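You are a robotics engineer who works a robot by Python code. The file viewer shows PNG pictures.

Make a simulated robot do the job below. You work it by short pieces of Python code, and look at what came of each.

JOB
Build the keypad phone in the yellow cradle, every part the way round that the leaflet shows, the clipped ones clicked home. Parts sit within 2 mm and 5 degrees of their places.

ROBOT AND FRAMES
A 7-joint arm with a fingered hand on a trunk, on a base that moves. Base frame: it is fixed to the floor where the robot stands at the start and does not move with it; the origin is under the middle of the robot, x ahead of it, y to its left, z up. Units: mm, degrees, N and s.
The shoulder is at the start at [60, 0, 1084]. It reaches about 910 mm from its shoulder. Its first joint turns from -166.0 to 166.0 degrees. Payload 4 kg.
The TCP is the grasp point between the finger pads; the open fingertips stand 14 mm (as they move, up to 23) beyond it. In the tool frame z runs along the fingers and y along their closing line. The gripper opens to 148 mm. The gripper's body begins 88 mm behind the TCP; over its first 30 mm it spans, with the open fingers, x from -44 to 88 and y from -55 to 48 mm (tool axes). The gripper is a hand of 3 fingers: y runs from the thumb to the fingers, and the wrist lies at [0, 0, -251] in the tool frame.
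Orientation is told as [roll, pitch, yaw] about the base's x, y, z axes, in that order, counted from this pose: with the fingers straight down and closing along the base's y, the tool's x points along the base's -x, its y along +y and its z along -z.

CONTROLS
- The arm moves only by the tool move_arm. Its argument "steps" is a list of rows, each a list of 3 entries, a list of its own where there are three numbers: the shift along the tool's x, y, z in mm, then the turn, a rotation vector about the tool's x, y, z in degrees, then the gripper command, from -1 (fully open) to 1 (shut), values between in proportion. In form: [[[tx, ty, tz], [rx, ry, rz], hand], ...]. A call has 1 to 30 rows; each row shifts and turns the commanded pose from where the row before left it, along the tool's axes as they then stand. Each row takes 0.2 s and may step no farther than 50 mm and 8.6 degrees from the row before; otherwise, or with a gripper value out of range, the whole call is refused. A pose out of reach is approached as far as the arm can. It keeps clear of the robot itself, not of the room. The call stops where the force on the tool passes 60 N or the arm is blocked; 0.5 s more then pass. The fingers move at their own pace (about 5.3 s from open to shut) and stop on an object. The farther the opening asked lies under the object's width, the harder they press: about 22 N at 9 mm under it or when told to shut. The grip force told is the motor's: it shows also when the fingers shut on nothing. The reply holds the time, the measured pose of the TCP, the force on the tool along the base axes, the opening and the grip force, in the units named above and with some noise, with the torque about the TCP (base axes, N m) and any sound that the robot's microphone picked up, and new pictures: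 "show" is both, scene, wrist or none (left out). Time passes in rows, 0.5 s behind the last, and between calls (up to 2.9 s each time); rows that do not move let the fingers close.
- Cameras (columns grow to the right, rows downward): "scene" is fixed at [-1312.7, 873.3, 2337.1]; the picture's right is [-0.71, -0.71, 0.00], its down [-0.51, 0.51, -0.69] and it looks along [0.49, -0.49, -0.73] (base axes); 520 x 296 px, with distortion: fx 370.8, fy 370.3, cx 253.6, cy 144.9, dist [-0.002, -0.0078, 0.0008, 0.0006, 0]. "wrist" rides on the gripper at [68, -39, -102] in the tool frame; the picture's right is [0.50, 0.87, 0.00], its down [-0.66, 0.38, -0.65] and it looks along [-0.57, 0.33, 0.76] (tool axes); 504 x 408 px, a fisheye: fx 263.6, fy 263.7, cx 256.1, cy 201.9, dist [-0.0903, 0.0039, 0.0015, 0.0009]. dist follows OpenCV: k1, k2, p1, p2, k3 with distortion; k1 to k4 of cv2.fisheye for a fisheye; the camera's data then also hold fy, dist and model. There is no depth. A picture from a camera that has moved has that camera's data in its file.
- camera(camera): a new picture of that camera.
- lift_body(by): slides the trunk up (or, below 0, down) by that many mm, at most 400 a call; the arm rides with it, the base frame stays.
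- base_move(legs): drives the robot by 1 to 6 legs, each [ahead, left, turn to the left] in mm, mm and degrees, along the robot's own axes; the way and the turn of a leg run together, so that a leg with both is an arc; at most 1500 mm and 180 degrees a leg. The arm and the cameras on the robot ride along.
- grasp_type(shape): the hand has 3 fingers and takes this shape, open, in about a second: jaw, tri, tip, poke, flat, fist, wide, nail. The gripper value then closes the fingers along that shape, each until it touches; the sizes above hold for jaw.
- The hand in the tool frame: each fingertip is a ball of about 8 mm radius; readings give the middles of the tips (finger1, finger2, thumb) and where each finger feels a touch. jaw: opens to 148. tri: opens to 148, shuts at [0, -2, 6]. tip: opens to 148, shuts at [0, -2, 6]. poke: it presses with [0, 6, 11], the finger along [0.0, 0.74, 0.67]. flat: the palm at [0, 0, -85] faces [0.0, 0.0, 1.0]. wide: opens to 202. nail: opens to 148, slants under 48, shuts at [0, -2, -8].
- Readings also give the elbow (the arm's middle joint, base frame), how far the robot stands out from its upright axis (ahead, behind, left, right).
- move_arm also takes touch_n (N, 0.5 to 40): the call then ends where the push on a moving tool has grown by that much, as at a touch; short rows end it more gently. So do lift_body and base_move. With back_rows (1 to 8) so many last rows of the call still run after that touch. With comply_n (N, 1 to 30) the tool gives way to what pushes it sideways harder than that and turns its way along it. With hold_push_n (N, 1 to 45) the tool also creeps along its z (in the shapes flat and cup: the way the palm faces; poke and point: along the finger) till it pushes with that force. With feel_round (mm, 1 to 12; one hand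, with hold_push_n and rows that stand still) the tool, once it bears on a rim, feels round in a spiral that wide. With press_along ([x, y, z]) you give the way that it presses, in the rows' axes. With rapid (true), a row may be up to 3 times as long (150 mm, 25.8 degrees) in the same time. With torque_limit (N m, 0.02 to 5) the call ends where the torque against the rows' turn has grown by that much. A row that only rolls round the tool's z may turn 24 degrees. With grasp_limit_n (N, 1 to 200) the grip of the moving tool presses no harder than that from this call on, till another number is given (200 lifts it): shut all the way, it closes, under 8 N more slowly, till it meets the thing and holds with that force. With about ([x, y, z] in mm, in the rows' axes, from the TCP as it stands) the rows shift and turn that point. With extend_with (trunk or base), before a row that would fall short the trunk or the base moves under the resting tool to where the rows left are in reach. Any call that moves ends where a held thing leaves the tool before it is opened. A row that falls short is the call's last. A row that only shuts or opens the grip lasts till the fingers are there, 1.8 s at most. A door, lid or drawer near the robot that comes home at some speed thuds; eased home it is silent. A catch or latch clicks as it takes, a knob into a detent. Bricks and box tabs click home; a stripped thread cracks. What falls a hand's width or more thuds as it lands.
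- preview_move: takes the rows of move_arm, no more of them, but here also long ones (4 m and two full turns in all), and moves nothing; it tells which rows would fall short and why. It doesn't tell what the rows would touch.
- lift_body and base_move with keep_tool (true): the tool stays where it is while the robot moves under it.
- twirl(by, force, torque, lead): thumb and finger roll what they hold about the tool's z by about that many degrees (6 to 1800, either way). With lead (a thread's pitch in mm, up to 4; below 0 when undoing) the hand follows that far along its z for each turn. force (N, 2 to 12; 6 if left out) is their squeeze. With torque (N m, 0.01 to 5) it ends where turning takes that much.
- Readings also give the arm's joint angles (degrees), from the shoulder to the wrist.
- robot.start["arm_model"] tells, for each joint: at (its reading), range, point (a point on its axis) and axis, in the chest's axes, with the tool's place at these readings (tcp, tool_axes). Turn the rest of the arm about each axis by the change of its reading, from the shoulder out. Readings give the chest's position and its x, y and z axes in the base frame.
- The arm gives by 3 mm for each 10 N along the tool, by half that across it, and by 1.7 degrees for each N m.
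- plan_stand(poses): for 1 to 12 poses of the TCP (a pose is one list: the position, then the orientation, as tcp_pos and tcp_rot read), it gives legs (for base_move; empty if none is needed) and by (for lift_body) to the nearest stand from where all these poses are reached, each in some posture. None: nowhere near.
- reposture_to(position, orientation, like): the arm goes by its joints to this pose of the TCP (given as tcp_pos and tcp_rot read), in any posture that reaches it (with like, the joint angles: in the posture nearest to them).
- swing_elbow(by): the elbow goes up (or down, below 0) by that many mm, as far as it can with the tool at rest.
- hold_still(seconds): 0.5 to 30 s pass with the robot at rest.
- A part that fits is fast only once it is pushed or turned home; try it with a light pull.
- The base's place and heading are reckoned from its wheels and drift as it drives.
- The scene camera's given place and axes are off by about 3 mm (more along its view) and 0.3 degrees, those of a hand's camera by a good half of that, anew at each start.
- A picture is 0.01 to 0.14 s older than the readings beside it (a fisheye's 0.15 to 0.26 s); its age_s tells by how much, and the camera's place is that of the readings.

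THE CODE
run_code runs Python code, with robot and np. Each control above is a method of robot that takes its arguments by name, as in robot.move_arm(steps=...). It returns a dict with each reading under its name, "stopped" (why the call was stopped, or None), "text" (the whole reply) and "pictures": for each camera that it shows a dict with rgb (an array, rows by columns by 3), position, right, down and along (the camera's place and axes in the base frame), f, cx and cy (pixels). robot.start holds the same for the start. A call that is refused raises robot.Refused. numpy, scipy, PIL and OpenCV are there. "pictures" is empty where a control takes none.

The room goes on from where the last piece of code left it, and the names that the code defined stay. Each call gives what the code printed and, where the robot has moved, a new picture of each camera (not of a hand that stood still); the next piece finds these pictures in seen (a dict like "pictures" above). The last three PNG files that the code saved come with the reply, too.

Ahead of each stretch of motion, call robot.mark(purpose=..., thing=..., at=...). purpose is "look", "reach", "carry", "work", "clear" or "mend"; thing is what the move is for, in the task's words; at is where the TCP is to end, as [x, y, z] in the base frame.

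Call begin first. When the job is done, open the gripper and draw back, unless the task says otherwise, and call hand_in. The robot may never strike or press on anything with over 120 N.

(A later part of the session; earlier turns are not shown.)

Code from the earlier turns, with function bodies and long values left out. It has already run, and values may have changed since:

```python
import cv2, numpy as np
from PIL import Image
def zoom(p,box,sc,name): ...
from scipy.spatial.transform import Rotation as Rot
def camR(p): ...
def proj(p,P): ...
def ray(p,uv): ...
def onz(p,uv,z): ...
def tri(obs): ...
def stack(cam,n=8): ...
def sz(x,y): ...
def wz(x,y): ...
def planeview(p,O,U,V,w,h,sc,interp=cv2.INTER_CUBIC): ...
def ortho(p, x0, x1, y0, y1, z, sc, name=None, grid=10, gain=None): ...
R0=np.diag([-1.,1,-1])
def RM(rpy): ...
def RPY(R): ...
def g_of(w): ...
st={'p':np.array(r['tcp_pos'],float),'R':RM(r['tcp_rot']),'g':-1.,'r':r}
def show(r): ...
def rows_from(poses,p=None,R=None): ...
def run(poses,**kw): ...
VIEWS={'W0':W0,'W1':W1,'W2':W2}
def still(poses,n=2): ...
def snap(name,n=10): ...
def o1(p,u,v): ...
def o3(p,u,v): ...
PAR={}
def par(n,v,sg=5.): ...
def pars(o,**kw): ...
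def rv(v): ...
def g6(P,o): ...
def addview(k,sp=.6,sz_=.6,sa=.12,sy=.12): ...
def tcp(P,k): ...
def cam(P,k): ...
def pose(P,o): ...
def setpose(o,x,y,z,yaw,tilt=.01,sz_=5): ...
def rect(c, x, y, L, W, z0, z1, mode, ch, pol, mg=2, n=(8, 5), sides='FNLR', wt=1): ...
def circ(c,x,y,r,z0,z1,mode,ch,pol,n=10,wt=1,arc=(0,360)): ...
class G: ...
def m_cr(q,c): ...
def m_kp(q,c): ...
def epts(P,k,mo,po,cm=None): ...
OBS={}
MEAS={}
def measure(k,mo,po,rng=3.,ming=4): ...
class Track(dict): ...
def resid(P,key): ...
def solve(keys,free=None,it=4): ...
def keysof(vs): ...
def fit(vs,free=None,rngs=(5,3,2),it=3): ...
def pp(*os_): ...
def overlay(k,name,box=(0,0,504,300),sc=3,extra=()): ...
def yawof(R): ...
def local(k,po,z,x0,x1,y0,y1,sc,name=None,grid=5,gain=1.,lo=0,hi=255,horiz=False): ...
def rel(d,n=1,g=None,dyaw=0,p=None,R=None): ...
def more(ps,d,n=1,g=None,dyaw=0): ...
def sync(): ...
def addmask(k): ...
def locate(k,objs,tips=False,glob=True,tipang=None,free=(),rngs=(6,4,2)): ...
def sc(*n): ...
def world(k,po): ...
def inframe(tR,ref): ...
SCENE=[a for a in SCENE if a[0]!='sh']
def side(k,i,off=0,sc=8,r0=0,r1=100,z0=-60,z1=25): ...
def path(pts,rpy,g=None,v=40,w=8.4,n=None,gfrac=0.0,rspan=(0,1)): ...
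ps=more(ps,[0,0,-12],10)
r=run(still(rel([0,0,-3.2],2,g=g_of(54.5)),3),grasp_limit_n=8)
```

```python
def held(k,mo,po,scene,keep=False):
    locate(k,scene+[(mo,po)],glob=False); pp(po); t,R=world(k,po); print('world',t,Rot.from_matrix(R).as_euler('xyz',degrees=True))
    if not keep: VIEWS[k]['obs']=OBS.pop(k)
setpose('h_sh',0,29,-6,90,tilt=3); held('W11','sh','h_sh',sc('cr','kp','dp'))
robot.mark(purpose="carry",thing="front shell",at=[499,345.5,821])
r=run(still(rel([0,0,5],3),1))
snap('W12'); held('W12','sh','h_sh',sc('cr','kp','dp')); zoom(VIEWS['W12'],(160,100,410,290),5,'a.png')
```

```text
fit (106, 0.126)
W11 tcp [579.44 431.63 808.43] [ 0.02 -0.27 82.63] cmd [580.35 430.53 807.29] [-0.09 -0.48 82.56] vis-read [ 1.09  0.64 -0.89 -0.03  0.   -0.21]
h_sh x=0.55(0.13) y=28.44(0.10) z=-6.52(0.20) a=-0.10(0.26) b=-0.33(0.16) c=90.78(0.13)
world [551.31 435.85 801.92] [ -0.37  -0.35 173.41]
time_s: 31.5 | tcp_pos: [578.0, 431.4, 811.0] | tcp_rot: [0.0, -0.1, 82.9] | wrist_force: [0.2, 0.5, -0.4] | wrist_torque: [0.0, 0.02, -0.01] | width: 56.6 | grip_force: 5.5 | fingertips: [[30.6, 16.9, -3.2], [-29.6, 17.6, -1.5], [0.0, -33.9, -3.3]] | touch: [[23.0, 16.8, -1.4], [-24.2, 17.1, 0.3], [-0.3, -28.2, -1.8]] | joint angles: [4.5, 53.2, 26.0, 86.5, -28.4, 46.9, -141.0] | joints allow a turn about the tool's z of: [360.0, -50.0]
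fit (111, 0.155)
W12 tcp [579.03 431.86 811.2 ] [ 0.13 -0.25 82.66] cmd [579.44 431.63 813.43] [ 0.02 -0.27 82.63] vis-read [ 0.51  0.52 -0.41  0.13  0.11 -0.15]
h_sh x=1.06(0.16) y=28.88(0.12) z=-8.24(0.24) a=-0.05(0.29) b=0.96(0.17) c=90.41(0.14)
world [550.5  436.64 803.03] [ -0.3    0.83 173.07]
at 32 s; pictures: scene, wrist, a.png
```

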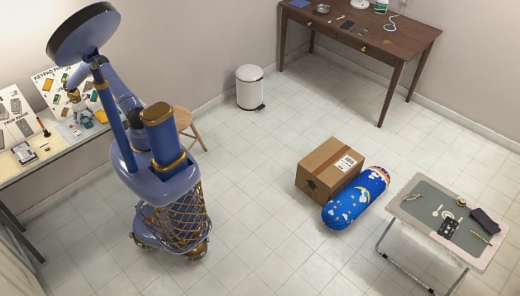

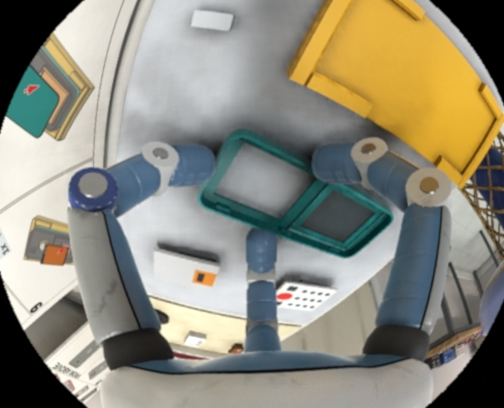

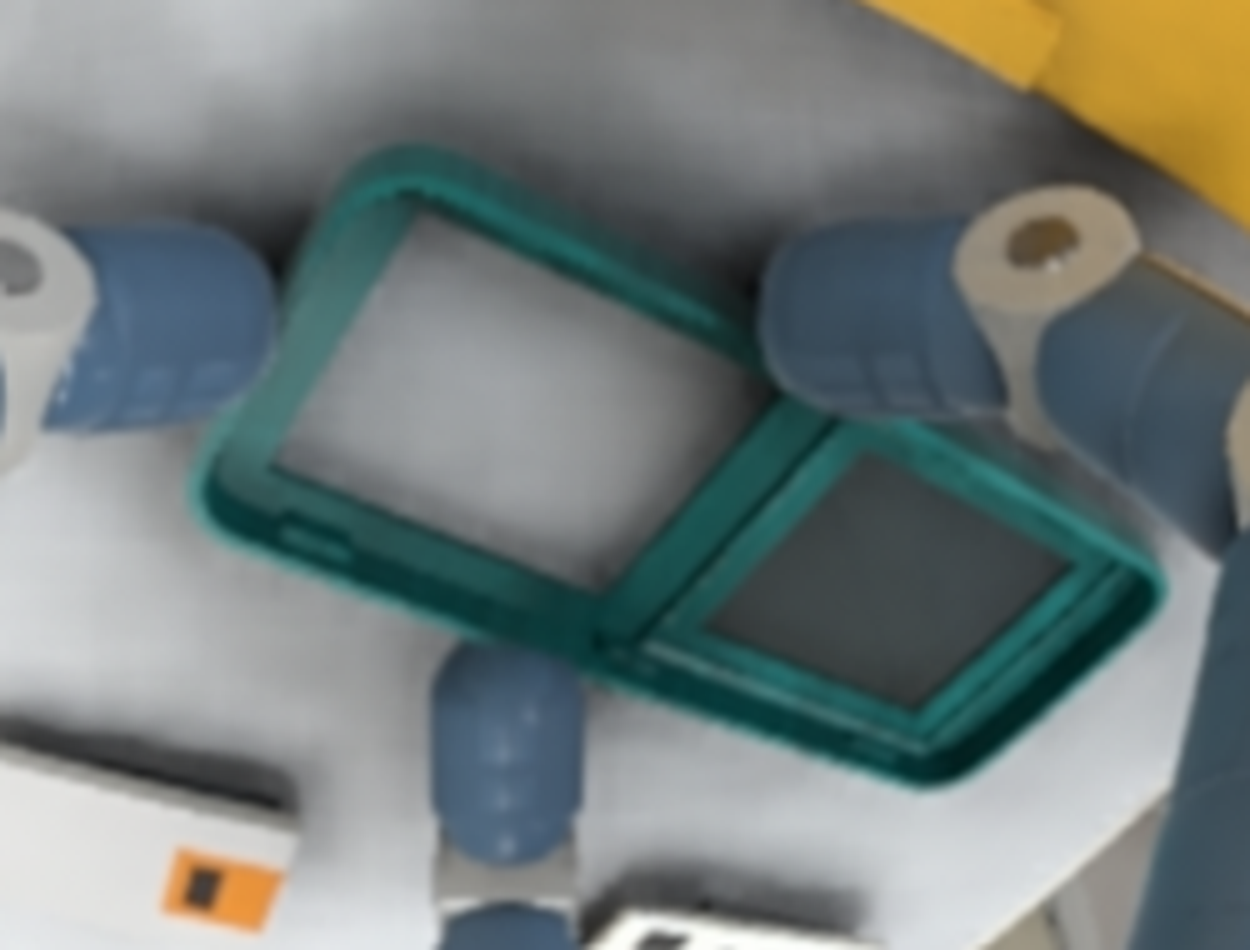

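```python
r=run(still(rel([0,0,6],2),1),grasp_limit_n=3.5)
snap('W13'); held('W13','sh','h_sh',sc('cr','kp','dp')); zoom(VIEWS['W13'],(160,100,410,290),5,'a.png')
```

```text
time_s: 32.3 | tcp_pos: [579.1, 432.8, 818.1] | tcp_rot: [0.0, -0.1, 82.9] | wrist_force: [0.7, 0.5, -0.1] | wrist_torque: [-0.03, 0.0, 0.01] | width: 56.1 | grip_force: 3.9 | fingertips: [[30.6, 16.9, -3.2], [-29.6, 17.6, -1.5], [0.0, -33.9, -3.3]] | touch: [[23.7, 16.5, -1.4], [-23.6, 17.4, 0.1], [0.2, -28.1, -1.9]] | joint angles: [4.6, 52.6, 26.3, 86.6, -28.2, 47.6, -141.1] | joints allow a turn about the tool's z of: [360.0, -50.0]
fit (112, 0.13)
W13 tcp [579.1  432.41 816.34] [ 0.15 -0.31 82.62] cmd [579.03 431.86 817.2 ] [ 0.13 -0.25 82.66] vis-read [-0.03  0.53 -1.88  0.14  0.12 -0.18]
h_sh x=0.87(0.21) y=28.84(0.16) z=-7.62(0.34) a=0.52(0.39) b=0.97(0.22) c=90.18(0.17)
world [550.59 437.02 808.79] [  0.21   0.82 172.8 ]
at 32 s; pictures: scene, wrist, a.png
```

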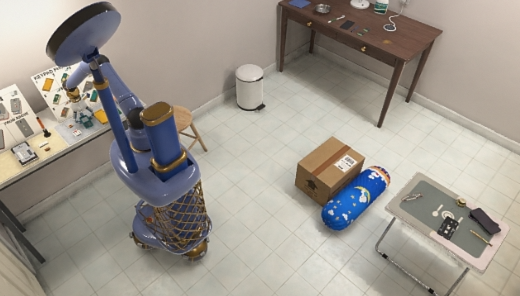

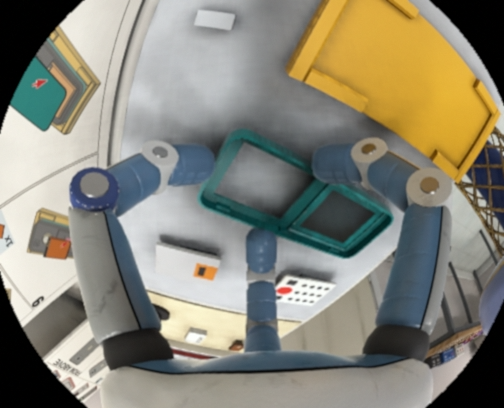

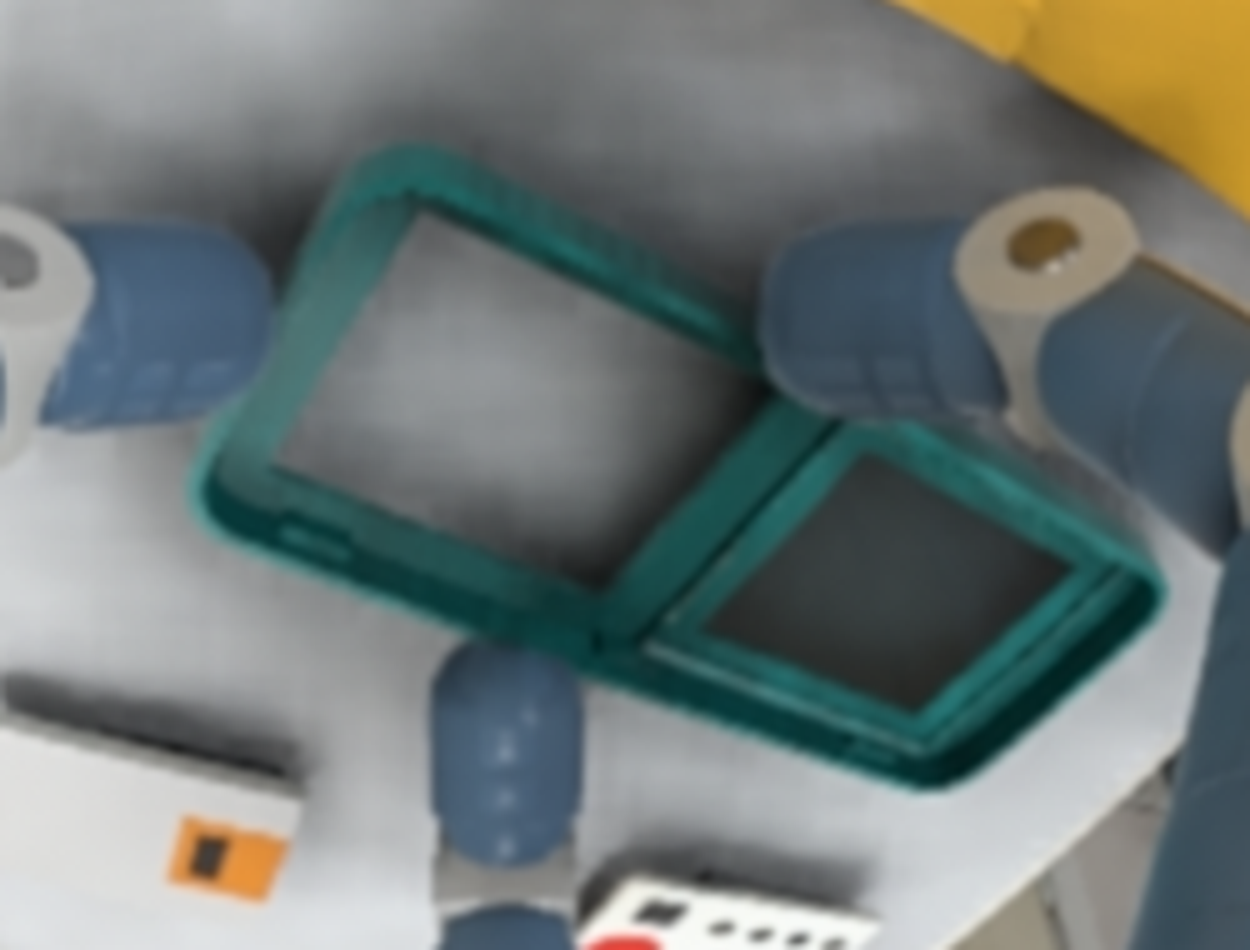

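```python
def carry(po,pts,rpy,**kw):
    # like path, but the control points are for the held part's origin
    off=R0@pose(PAR,po)[0]; p0=st['p'].copy(); st['p']=p0+st['R']@off
    ps=path(pts,rpy,**kw); st['p']=p0
    return [(q-Q@off,Q,g) for q,Q,g in ps]
st['p'][2]+=1
r=run(still(carry('h_sh',[[550.6,437,842],[528.4,345,838],[528.4,345,820.5]],[0,0,-91.1],rspan=(0.07,1)),3))
snap('W14')
if not r['stopped']:
    locate('W14',sc('cr','bd','fr','cv','bt')+[('sh','h_sh')])
    pp('he','h_sh','sh','cr','cr0','bd','bd0','fr','fr0','cv','cv0'); print(inframe(world('W14','h_sh'),'cr0'))
    overlay('W14','a.png')
```

```text
time_s: 38.4 | tcp_pos: [500.4, 346.7, 829.7] | tcp_rot: [0.0, -0.3, -90.4] | wrist_force: [1.2, 0.1, 0.1] | mean force: [0.07, -0.23, 0.35] | wrist_torque: [-0.03, 0.01, 0.0] | width: 57.2 | grip_force: 3.3 | fingertips: [[29.5, 16.9, -1.6], [-29.6, 17.6, -1.5], [0.0, -33.9, -3.3]] | touch: [[23.8, 17.3, 0.4], [-24.6, 17.2, 0.4], [0.2, -27.1, -3.0]] | joint angles: [-15.7, 38.1, -14.5, 109.4, 15.2, 34.6, -8.2] | joints allow a turn about the tool's z of: [220.0, -230.0]
fit (152, 0.174)
fit (1641, 0.102)
W14 tcp [499.96 347.24 829.46] [ -0.11  -0.34 -90.76] cmd [499.58 346.43 828.12] [  0.    0.  -91.1] vis-read [-1.09  0.13 -0.42  0.   -0.02 -0.25]
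he x=0.79(0.25) y=-2.44(0.24) z=1.72(0.29) a=-0.13(0.09) b=-0.06(0.10) c=0.15(0.06) f=0.12(0.35) cx=0.85(0.34) cy=0.63(0.39) k=0.00(0.00) bias=-0.26(0.03) rad=8.86(0.05)
h_sh x=0.46(0.29) y=28.51(0.25) z=-7.94(0.45) a=0.07(0.37) b=1.83(0.21) c=90.52(0.18)
sh L=111.89(0.25) W=47.41(0.12) H=6.51(0.10) ox=-26.81(0.07) oL=41.60(0.13) oW=34.72(0.11) t=1.26(0.17) wx=25.10(0.08) wL=37.75(0.14) wW=31.65(0.15) wz=1.14(0.12)
cr L=127.25(0.31) W=63.62(0.18) hb=8.14(0.32) ht=12.11(0.32) G=55.09(4.78) Li=116.00(-1.00) Wi=50.00(-1.00)
cr0 x=528.76(0.31) y=344.73(0.30) z=802.95(0.54) a=-0.00(0.01) b=0.00(0.01) c=-0.70(0.10)
bd L=107.34(0.36) W=43.20(0.29) t=1.11(0.32) sx=14.02(0.17) sy=0.00(0.15) sL=20.33(0.15) sW=27.72(0.18) sz=2.18(0.24)
bd0 x=523.23(0.40) y=260.05(0.40) z=809.09(0.53) a=0.00(0.01) b=-0.00(0.01) c=-3.45(0.19)
fr L=112.34(0.35) W=48.17(0.26) H=6.26(0.37)
fr0 x=529.36(0.47) y=191.75(0.48) z=808.71(0.56) a=0.00(0.01) b=-0.00(0.01) c=-1.55(0.17)
cv L=110.70(0.45) W=47.06(0.31) H=0.30(0.36)
cv0 x=522.69(0.58) y=125.56(0.59) z=809.92(0.59) a=0.00(0.01) b=0.00(0.01) c=-1.20(0.26)
(array([-0.34,  1.61, 18.51]), array([-0.26,  1.95,  0.45]))
at 38 s; pictures: scene, wrist, a.png
```

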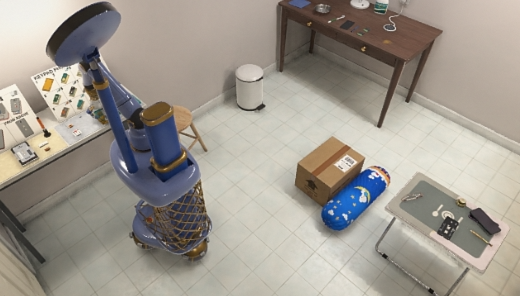

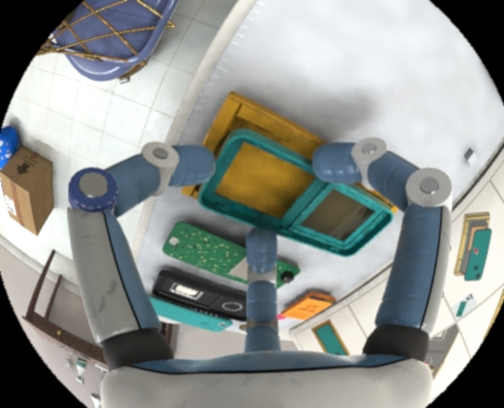

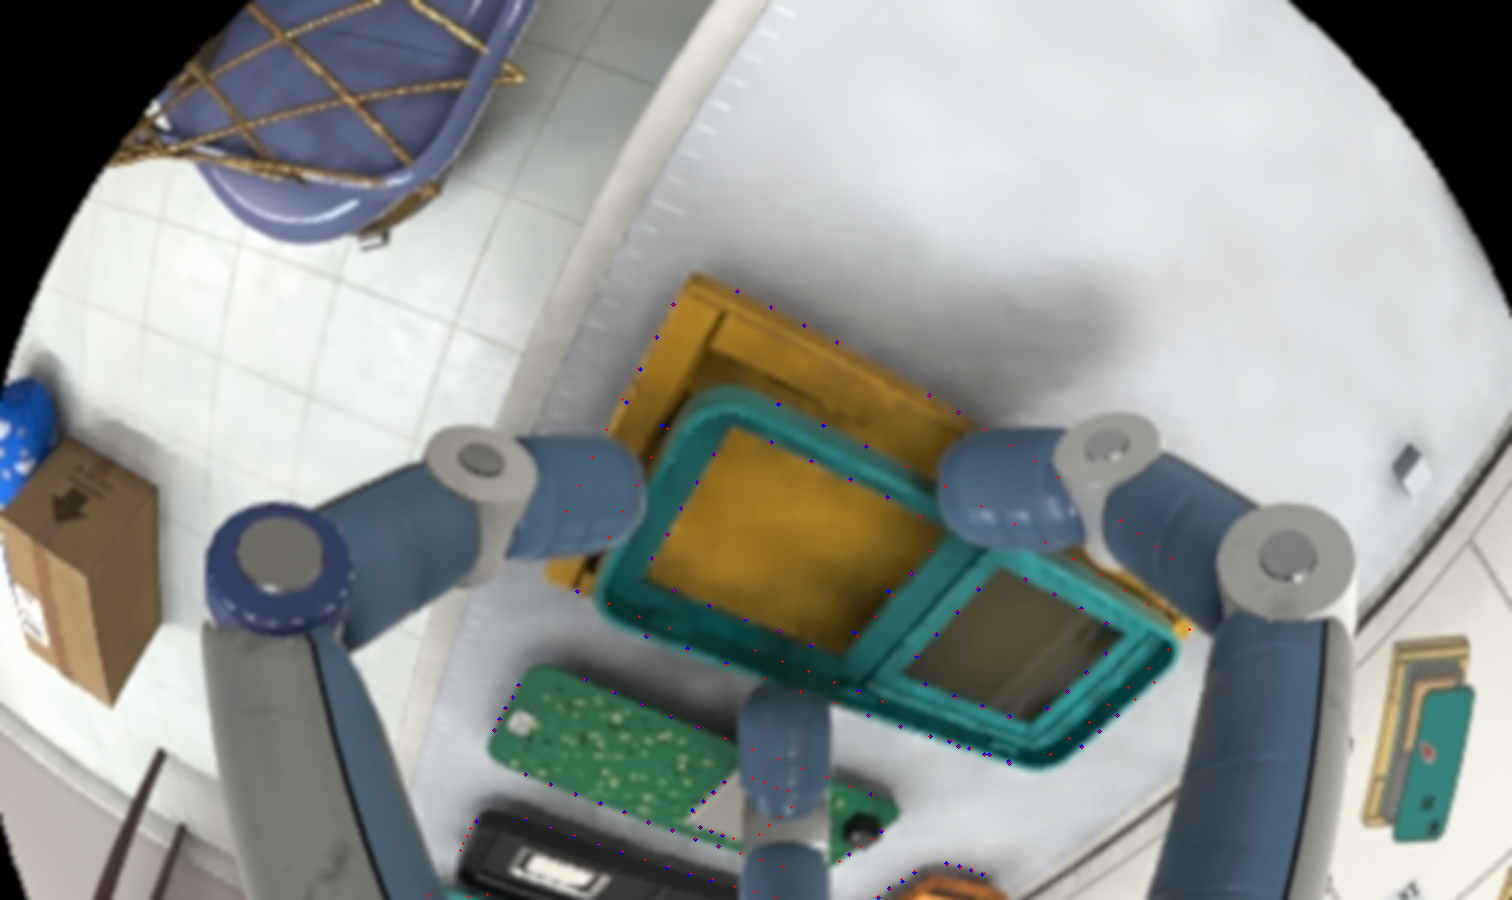

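```python
BOX={'sh':lambda q:(q.L,q.W,0,q.H),'kp':lambda q:(q.L,q.W,-3,0),'dp':lambda q:(q.L,q.W,-3,0),'bd':lambda q:(q.L,q.W,0,q.t),'fr':lambda q:(q.L,q.W,0,q.H),'cv':lambda q:(q.L,q.W,0,max(q.H,1)),'bt':lambda q:(q.L,q.W,0,q.H),'cr':lambda q:(q.L,q.W,0,q.hb)}
def anypose(k,po): return world(k,po) if po.startswith('h_') else pose(PAR,po)
_measure=measure
def measure(k,mo,po,rng=3.,ming=4):
    _measure(k,mo,po,rng,ming); m=MEAS[k,mo,po]
    if mo=='tips' or not len(m): return
    c=cam(PAR,k)['position']; A=epts(PAR,k,mo,po)[0][m[:,0].astype(int)]; ok=np.ones(len(m),bool)
    for mo2,po2 in list(OBS[k])+VIEWS[k].get('occ',[]):
        b=mo2.split('_')[0]
        if po2==po or b not in BOX: continue
        L,W,z0,z1=BOX[b](G(PAR,b)); t,R=anypose(k,po2); cc=R.T@(c-t); AA=(A-t)@R; e=1.2
        lo=np.array([-L/2-e,-W/2-e,z0]); hi=np.array([L/2+e,W/2+e,z1]); d=AA-cc
        t0=(lo-cc)/d; t1=(hi-cc)/d; tn=np.minimum(t0,t1).max(1); tf=np.maximum(t0,t1).min(1)
        ok&=~((tn<tf)&(tn<(0.985 if b in('cr','sh','fr') and not po2.startswith('h_') else 1)))
    MEAS[k,mo,po]=m[ok]
fit(list(OBS),rngs=(2,2)); st['t'],st['Rt']=tcp(PAR,'W14'); sync()
d,e=inframe(world('W14','h_sh'),'cr0'); print(d,e); pp('W14','cr','cr0','h_sh')
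c0,Rc0=pose(PAR,'cr0')
yaw=yawof(st['R'])-e[2]
ps=carry('h_sh',[[c0[0],c0[1],817.5]],[0,0,yaw],n=2); ps=more(ps,[0,0,-7],8)
robot.mark(purpose="carry",thing="front shell",at=[500,345.5,821])
r=run(ps,touch_n=2)
snap('W15'); held('W15','sh','h_sh',sc('cr','bd','fr','cv','bt')); print(inframe(world('W15','h_sh'),'cr0')); zoom(VIEWS['W15'],(160,70,420,290),5,'a.png')
```

```text
fit (1634, 0.102)
[-0.4   1.69 18.78] [-0.2   1.99  0.46]
W14 x=-1.12(0.37) y=0.15(0.36) z=-0.14(0.39) a=0.03(0.10) b=0.00(0.09) c=-0.25(0.07)
cr L=127.27(0.31) W=63.59(0.19) hb=8.12(0.32) ht=12.02(0.32) G=55.32(4.75) Li=116.00(-1.00) Wi=50.00(-1.00)
cr0 x=528.75(0.31) y=344.72(0.30) z=802.98(0.54) a=-0.00(0.01) b=0.00(0.01) c=-0.70(0.10)
h_sh x=0.43(0.29) y=28.47(0.25) z=-7.91(0.45) a=0.10(0.37) b=1.85(0.21) c=90.53(0.18)
time_s: 40.2 | tcp_pos: [500.7, 343.6, 823.2] | tcp_rot: [0.1, -0.1, -91.0] | wrist_force: [1.2, 0.3, 2.0] | wrist_torque: [0.03, 0.07, 0.01] | width: 56.9 | grip_force: 3.6 | fingertips: [[29.5, 16.9, -1.6], [-29.6, 17.6, -1.5], [0.0, -33.9, -3.3]] | touch: [[23.6, 17.4, 0.0], [-24.4, 17.3, -0.9], [-0.2, -31.0, 3.8]] | joint angles: [-14.8, 38.7, -13.9, 109.5, 15.8, 33.5, -8.7] | joints allow a turn about the tool's z of: [220.0, -230.0] | stopped in row 6: the force on the tool changed by as much as was asked; the commanded pose now lies on the row's line, as far along as the tool got
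fit (149, 0.107)
W15 tcp [500.46 345.22 823.36] [  0.23  -0.04 -91.17] cmd [500.7 343.6 823.2] [  0.1  -0.1 -91. ] vis-read [-0.6   1.19 -0.36  0.06 -0.18 -0.11]
h_sh x=0.38(0.16) y=28.59(0.12) z=-7.88(0.24) a=0.19(0.30) b=1.22(0.18) c=90.61(0.14)
world [529.07 344.25 815.6 ] [ 0.15  0.98 -0.56]
(array([ 0.32, -0.46, 12.62]), array([0.15, 0.98, 0.14]))
at 40 s; pictures: scene, wrist, a.png
```

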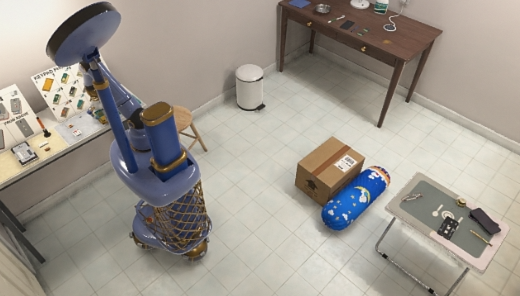

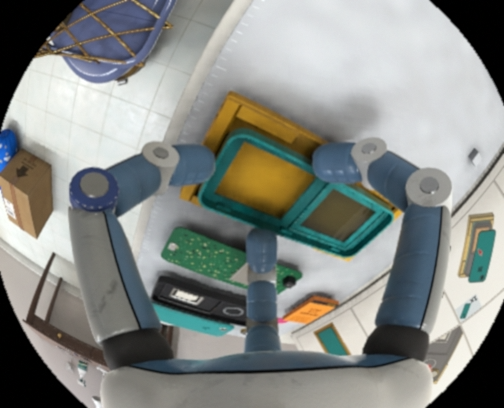

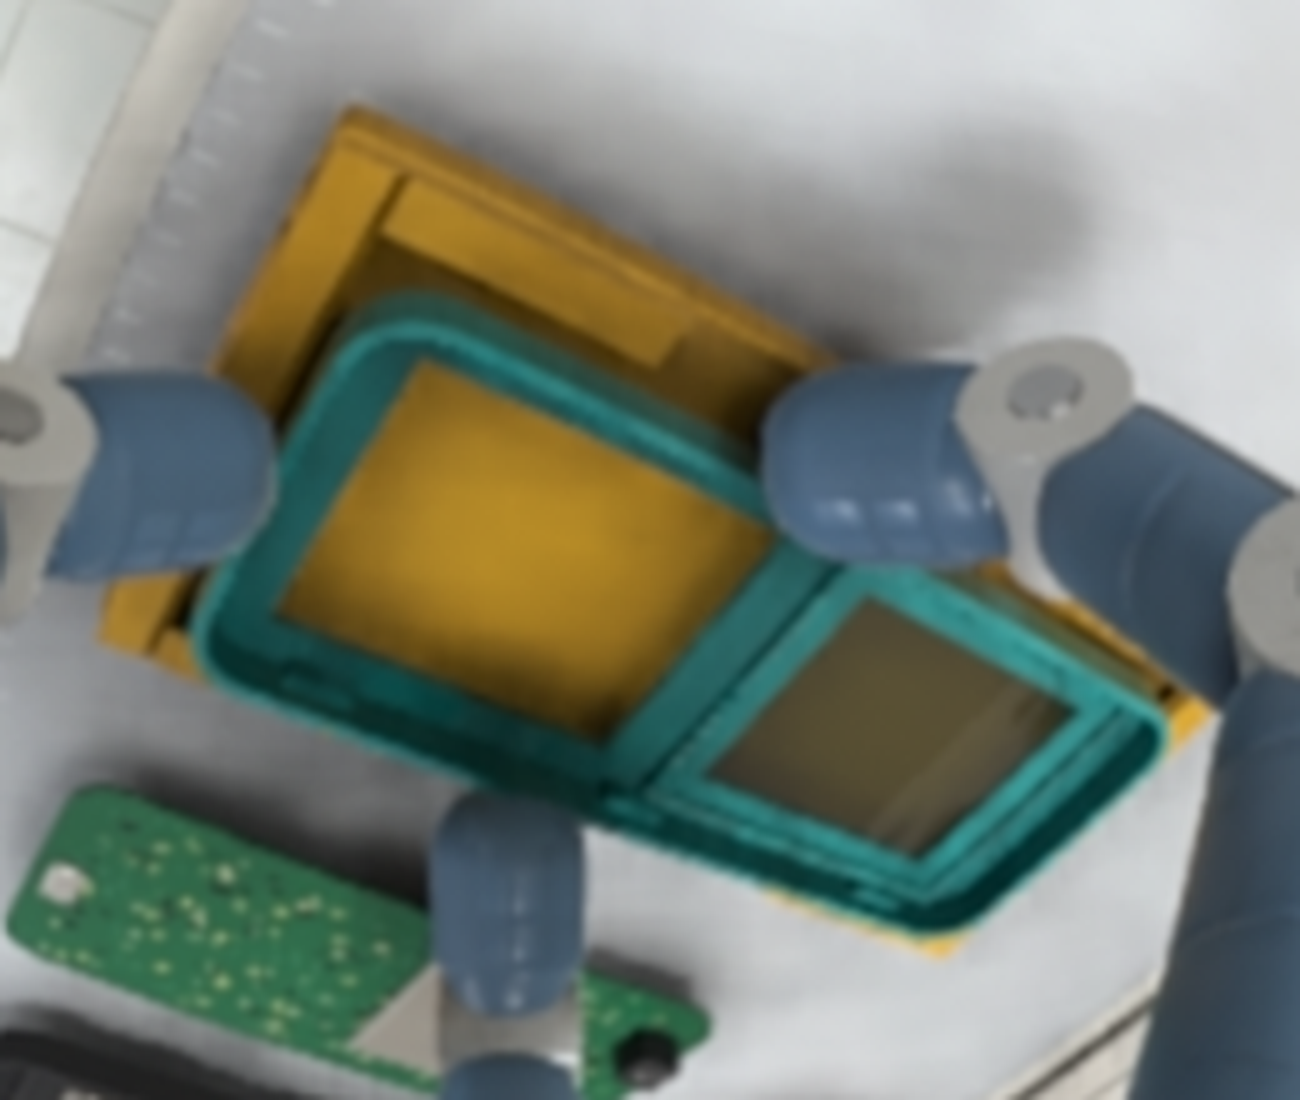

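```python
print('screwdriver',tri([(cam(PAR,'W1'),np.array([307,219])),(cam(PAR,'W2'),np.array([447,90]))]),tri([(cam(PAR,'W1'),np.array([318,268])),(cam(PAR,'W2'),np.array([491,151]))]))
def pivot(pt,rvec,n,p=None,R=None,g=None):
    p=st['p'] if p is None else p; R=st['R'] if R is None else R; pt=np.array(pt,float)
    return [(pt+rv(np.array(rvec)*(i+1)/n)@(p-pt),rv(np.array(rvec)*(i+1)/n)@R,st['g'] if g is None else g) for i in range(n)]
ps=pivot([467,345,816],[0,1.8,0],2); ps=[(q+np.array([-0.2,0.3,0.2]),Q,g) for q,Q,g in ps]
r=run(ps)
robot.mark(purpose="clear",thing="front shell",at=[503,360,850])
ps=rel([0,0,3.5],2,g=g_of(62)); p0,Rr=st['p'].copy(),st['R'].copy(); st['p'],st['R']=ps[-1][:2]; st['g']=ps[-1][2]
ps+=path([[500.5,345.5,845],[503,362,850]],[0,0,-90.5],v=10); st['p'],st['R']=p0,Rr
r=run(still(ps,3))
snap('W16'); setpose('sh3',528.75,344.7,811.1,-0.7,tilt=2)
locate('W16',sc('cr','bd','fr','cv','bt')+[('sh','sh3')],free={'sh3'}); pp('sh3','cr','cr0'); print(inframe(pose(PAR,'sh3'),'cr0')); overlay('W16','a.png',(130,70,410,330),5)
```

```text
screwdriver (array([623.21, 652.58, 803.31]), [array([0. , 0.1]), array([-0. , -0.1])]) (array([618.53, 654.01, 940.61]), [array([-0. ,  0.3]), array([-0.1, -0.4])])
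time_s: 40.7 | tcp_pos: [500.8, 343.7, 822.2] | tcp_rot: [-1.4, 0.0, -91.0] | wrist_force: [-1.4, -0.5, 2.7] | wrist_torque: [-0.02, 0.1, 0.03] | width: 56.9 | grip_force: 3.6 | fingertips: [[29.6, 16.7, -2.7], [-29.6, 17.6, -1.5], [-0.4, -34.3, -1.9]] | touch: [[24.2, 17.5, -0.2], [-24.6, 17.2, -0.8], [0.3, -31.9, 6.7]] | joint angles: [-14.8, 39.5, -14.1, 108.0, 15.5, 35.7, -8.4] | joints allow a turn about the tool's z of: [220.0, -230.0]
time_s: 42.5 | tcp_pos: [504.8, 360.9, 849.7] | tcp_rot: [0.1, 0.1, -90.7] | wrist_force: [-0.6, 0.1, 0.4] | mean force: [-0.03, 0.26, 0.23] | wrist_torque: [-0.04, 0.0, 0.01] | width: 61.9 | grip_force: 0.1 | fingertips: [[32.8, 18.7, 0.5], [-33.2, 18.8, -0.1], [0.0, -38.8, 0.4]] | joint angles: [-17.6, 35.9, -14.8, 108.5, 14.5, 37.4, -5.8] | joints allow a turn about the tool's z of: [220.0, -230.0]
fit (170, 0.144)
fit (1801, 0.098)
W16 tcp [503.78 361.73 847.97] [  0.09  -0.11 -90.75] cmd [503. 362. 850.] [  0.    0.  -90.5] vis-read [-0.33  0.31 -1.78 -0.19 -0.07 -0.06]
sh3 x=528.88(0.33) y=344.82(0.35) z=812.53(0.56) a=0.10(0.30) b=0.36(0.23) c=-0.69(0.17)
cr L=127.33(0.30) W=63.53(0.18) hb=8.18(0.30) ht=12.31(0.28) G=53.98(4.75) Li=116.00(-1.00) Wi=50.00(-1.00)
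cr0 x=528.83(0.29) y=344.76(0.28) z=803.16(0.51) a=-0.00(0.01) b=-0.00(0.01) c=-0.57(0.10)
(array([0.04, 0.06, 9.37]), array([ 0.1 ,  0.36, -0.12]))
at 43 s; pictures: scene, wrist, a.png
```

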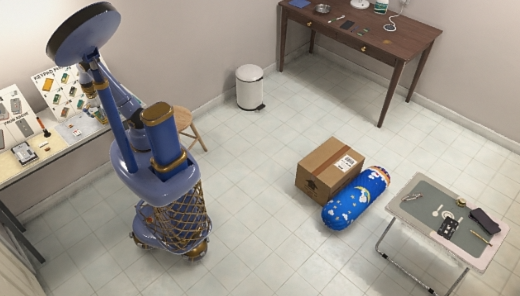

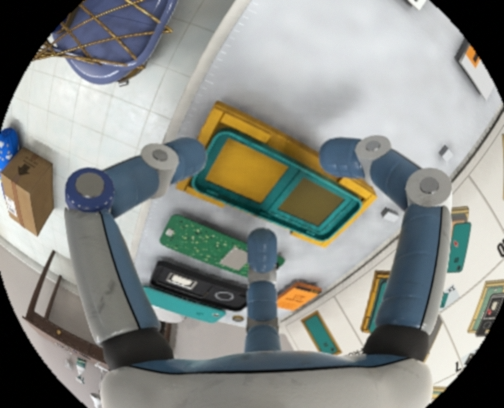

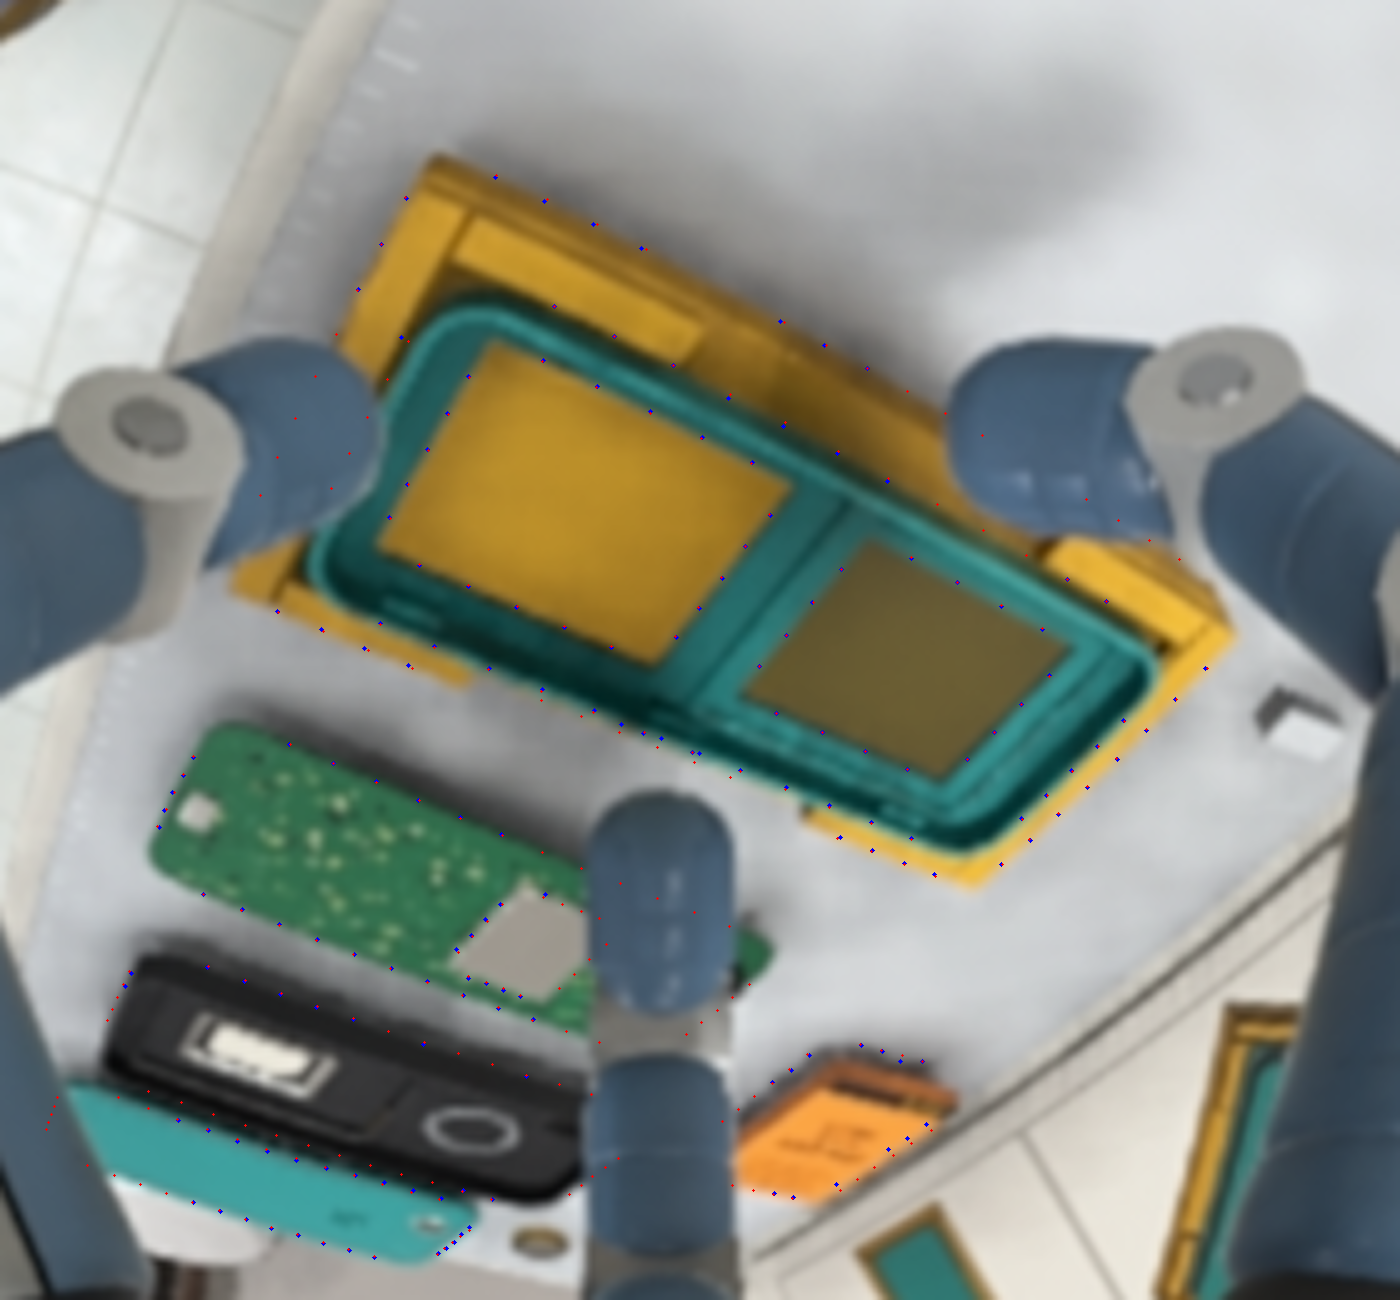

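```python
SCENE=SCENE+[('sh','sh3')]
pp('kp','kp0')
k0=pose(PAR,'kp0')[0]
robot.mark(purpose="reach",thing="keypad",at=[float(k0[0]),float(k0[1]),807])
r=run(still(path([[506,480,858],[k0[0],k0[1],850],[k0[0]+.4,k0[1],822]],[0,0,-89.3],g=g_of(56),v=32),3))
snap('W17'); locate('W17',sc('cr','sh','kp','dp'))
pp('he','kp','kp0','dp','dp0','sh3'); overlay('W17','a.png',(130,70,500,330),4)
```

```text
kp L=47.06(0.18) W=39.95(0.16) rx=14.64(0.14) rr=5.96(0.09) dx=-19.00(-1.00) dy=12.20(-1.00) dp=7.60(-1.00) dr=2.00(-1.00)
kp0 x=506.74(0.33) y=520.36(0.39) z=813.33(0.48) a=0.00(0.01) b=-0.00(0.01) c=0.95(0.20)
time_s: 44.6 | tcp_pos: [505.8, 519.8, 822.7] | tcp_rot: [-0.2, 0.3, -89.2] | wrist_force: [-0.6, -0.5, -0.3] | mean force: [0.24, 0.14, 0.04] | wrist_torque: [-0.01, 0.01, -0.01] | width: 55.7 | grip_force: 0.0 | fingertips: [[31.3, 18.7, -3.8], [-31.2, 17.5, -3.0], [0.2, -35.9, -2.9]] | joint angles: [-33.9, 44.2, -12.7, 97.7, 14.4, 39.8, 12.5] | joints allow a turn about the tool's z of: [190.0, -240.0]
fit (81, 0.14)
fit (1882, 0.097)
W17 tcp [505.56 520.64 823.5 ] [ -0.26   0.27 -89.24] cmd [507.14 520.36 822.  ] [  0.    0.  -89.3] vis-read [-1.31  0.03  0.96 -0.02  0.01  0.02]
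he x=0.68(0.23) y=-2.62(0.22) z=1.82(0.28) a=-0.18(0.08) b=-0.02(0.10) c=0.20(0.06) f=0.04(0.31) cx=0.91(0.32) cy=0.81(0.36) k=0.00(0.00) bias=-0.28(0.02) rad=8.89(0.05)
kp L=46.86(0.16) W=39.87(0.12) rx=14.88(0.10) rr=6.20(0.06) dx=-19.00(-1.00) dy=12.20(-1.00) dp=7.60(-1.00) dr=2.00(-1.00)
kp0 x=506.97(0.30) y=520.46(0.32) z=813.03(0.43) a=0.00(0.01) b=-0.00(0.01) c=0.79(0.16)
dp L=46.11(4.15) W=37.70(0.32) ox=-14.82(2.79) oL=16.30(4.54) oW=19.23(0.11) oz=0.20(0.15)
dp0 x=600.95(2.09) y=521.65(0.37) z=812.25(0.45) a=0.00(0.01) b=0.00(0.01) c=3.71(0.30)
sh3 x=528.84(0.30) y=344.97(0.30) z=812.77(0.45) a=0.55(0.18) b=0.34(0.16) c=-0.76(0.15)
at 45 s; pictures: scene, wrist, a.png
```

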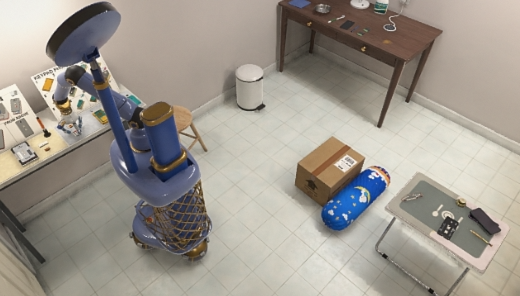

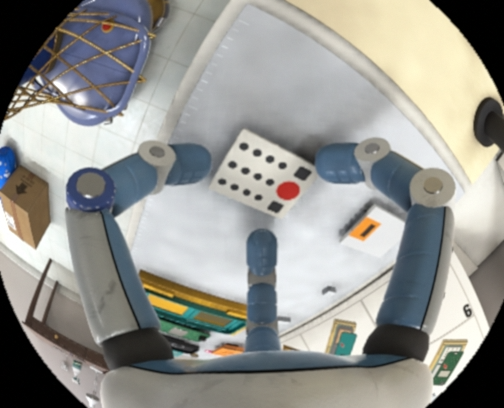

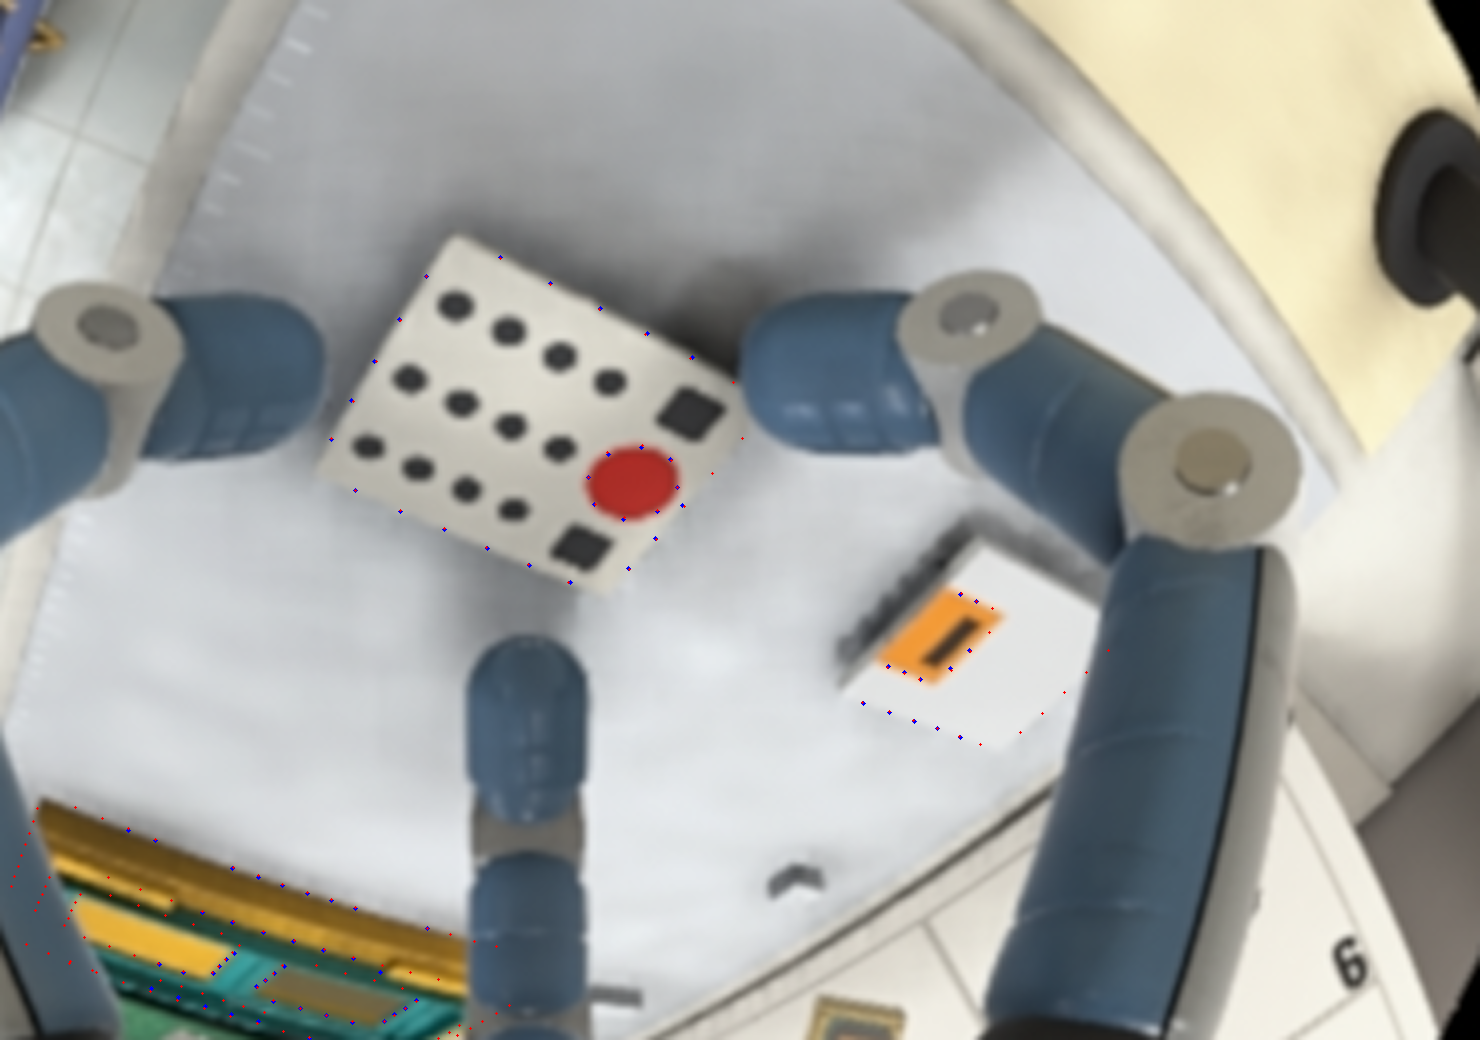

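```python
Image.fromarray(np.hstack([local('W17','kp0',0,-30,30,-25,25,10)]+[local(k,'dp0',0,-30,30,-25,25,10,lo=60) for k in('W3','W4')])).save('a.png')
Image.fromarray(np.hstack([local(k,'dp0',0,-35,30,-35,25,8,lo=60) for k in('W7','W10','W17')])).save('b.png')
Image.fromarray(np.hstack([local(k,'kp0',0,-35,30,-35,25,8,lo=60) for k in('W7','W10','W6')])).save('c.png')
```

```text
at 45 s; pictures: a.png, b.png, c.png
```

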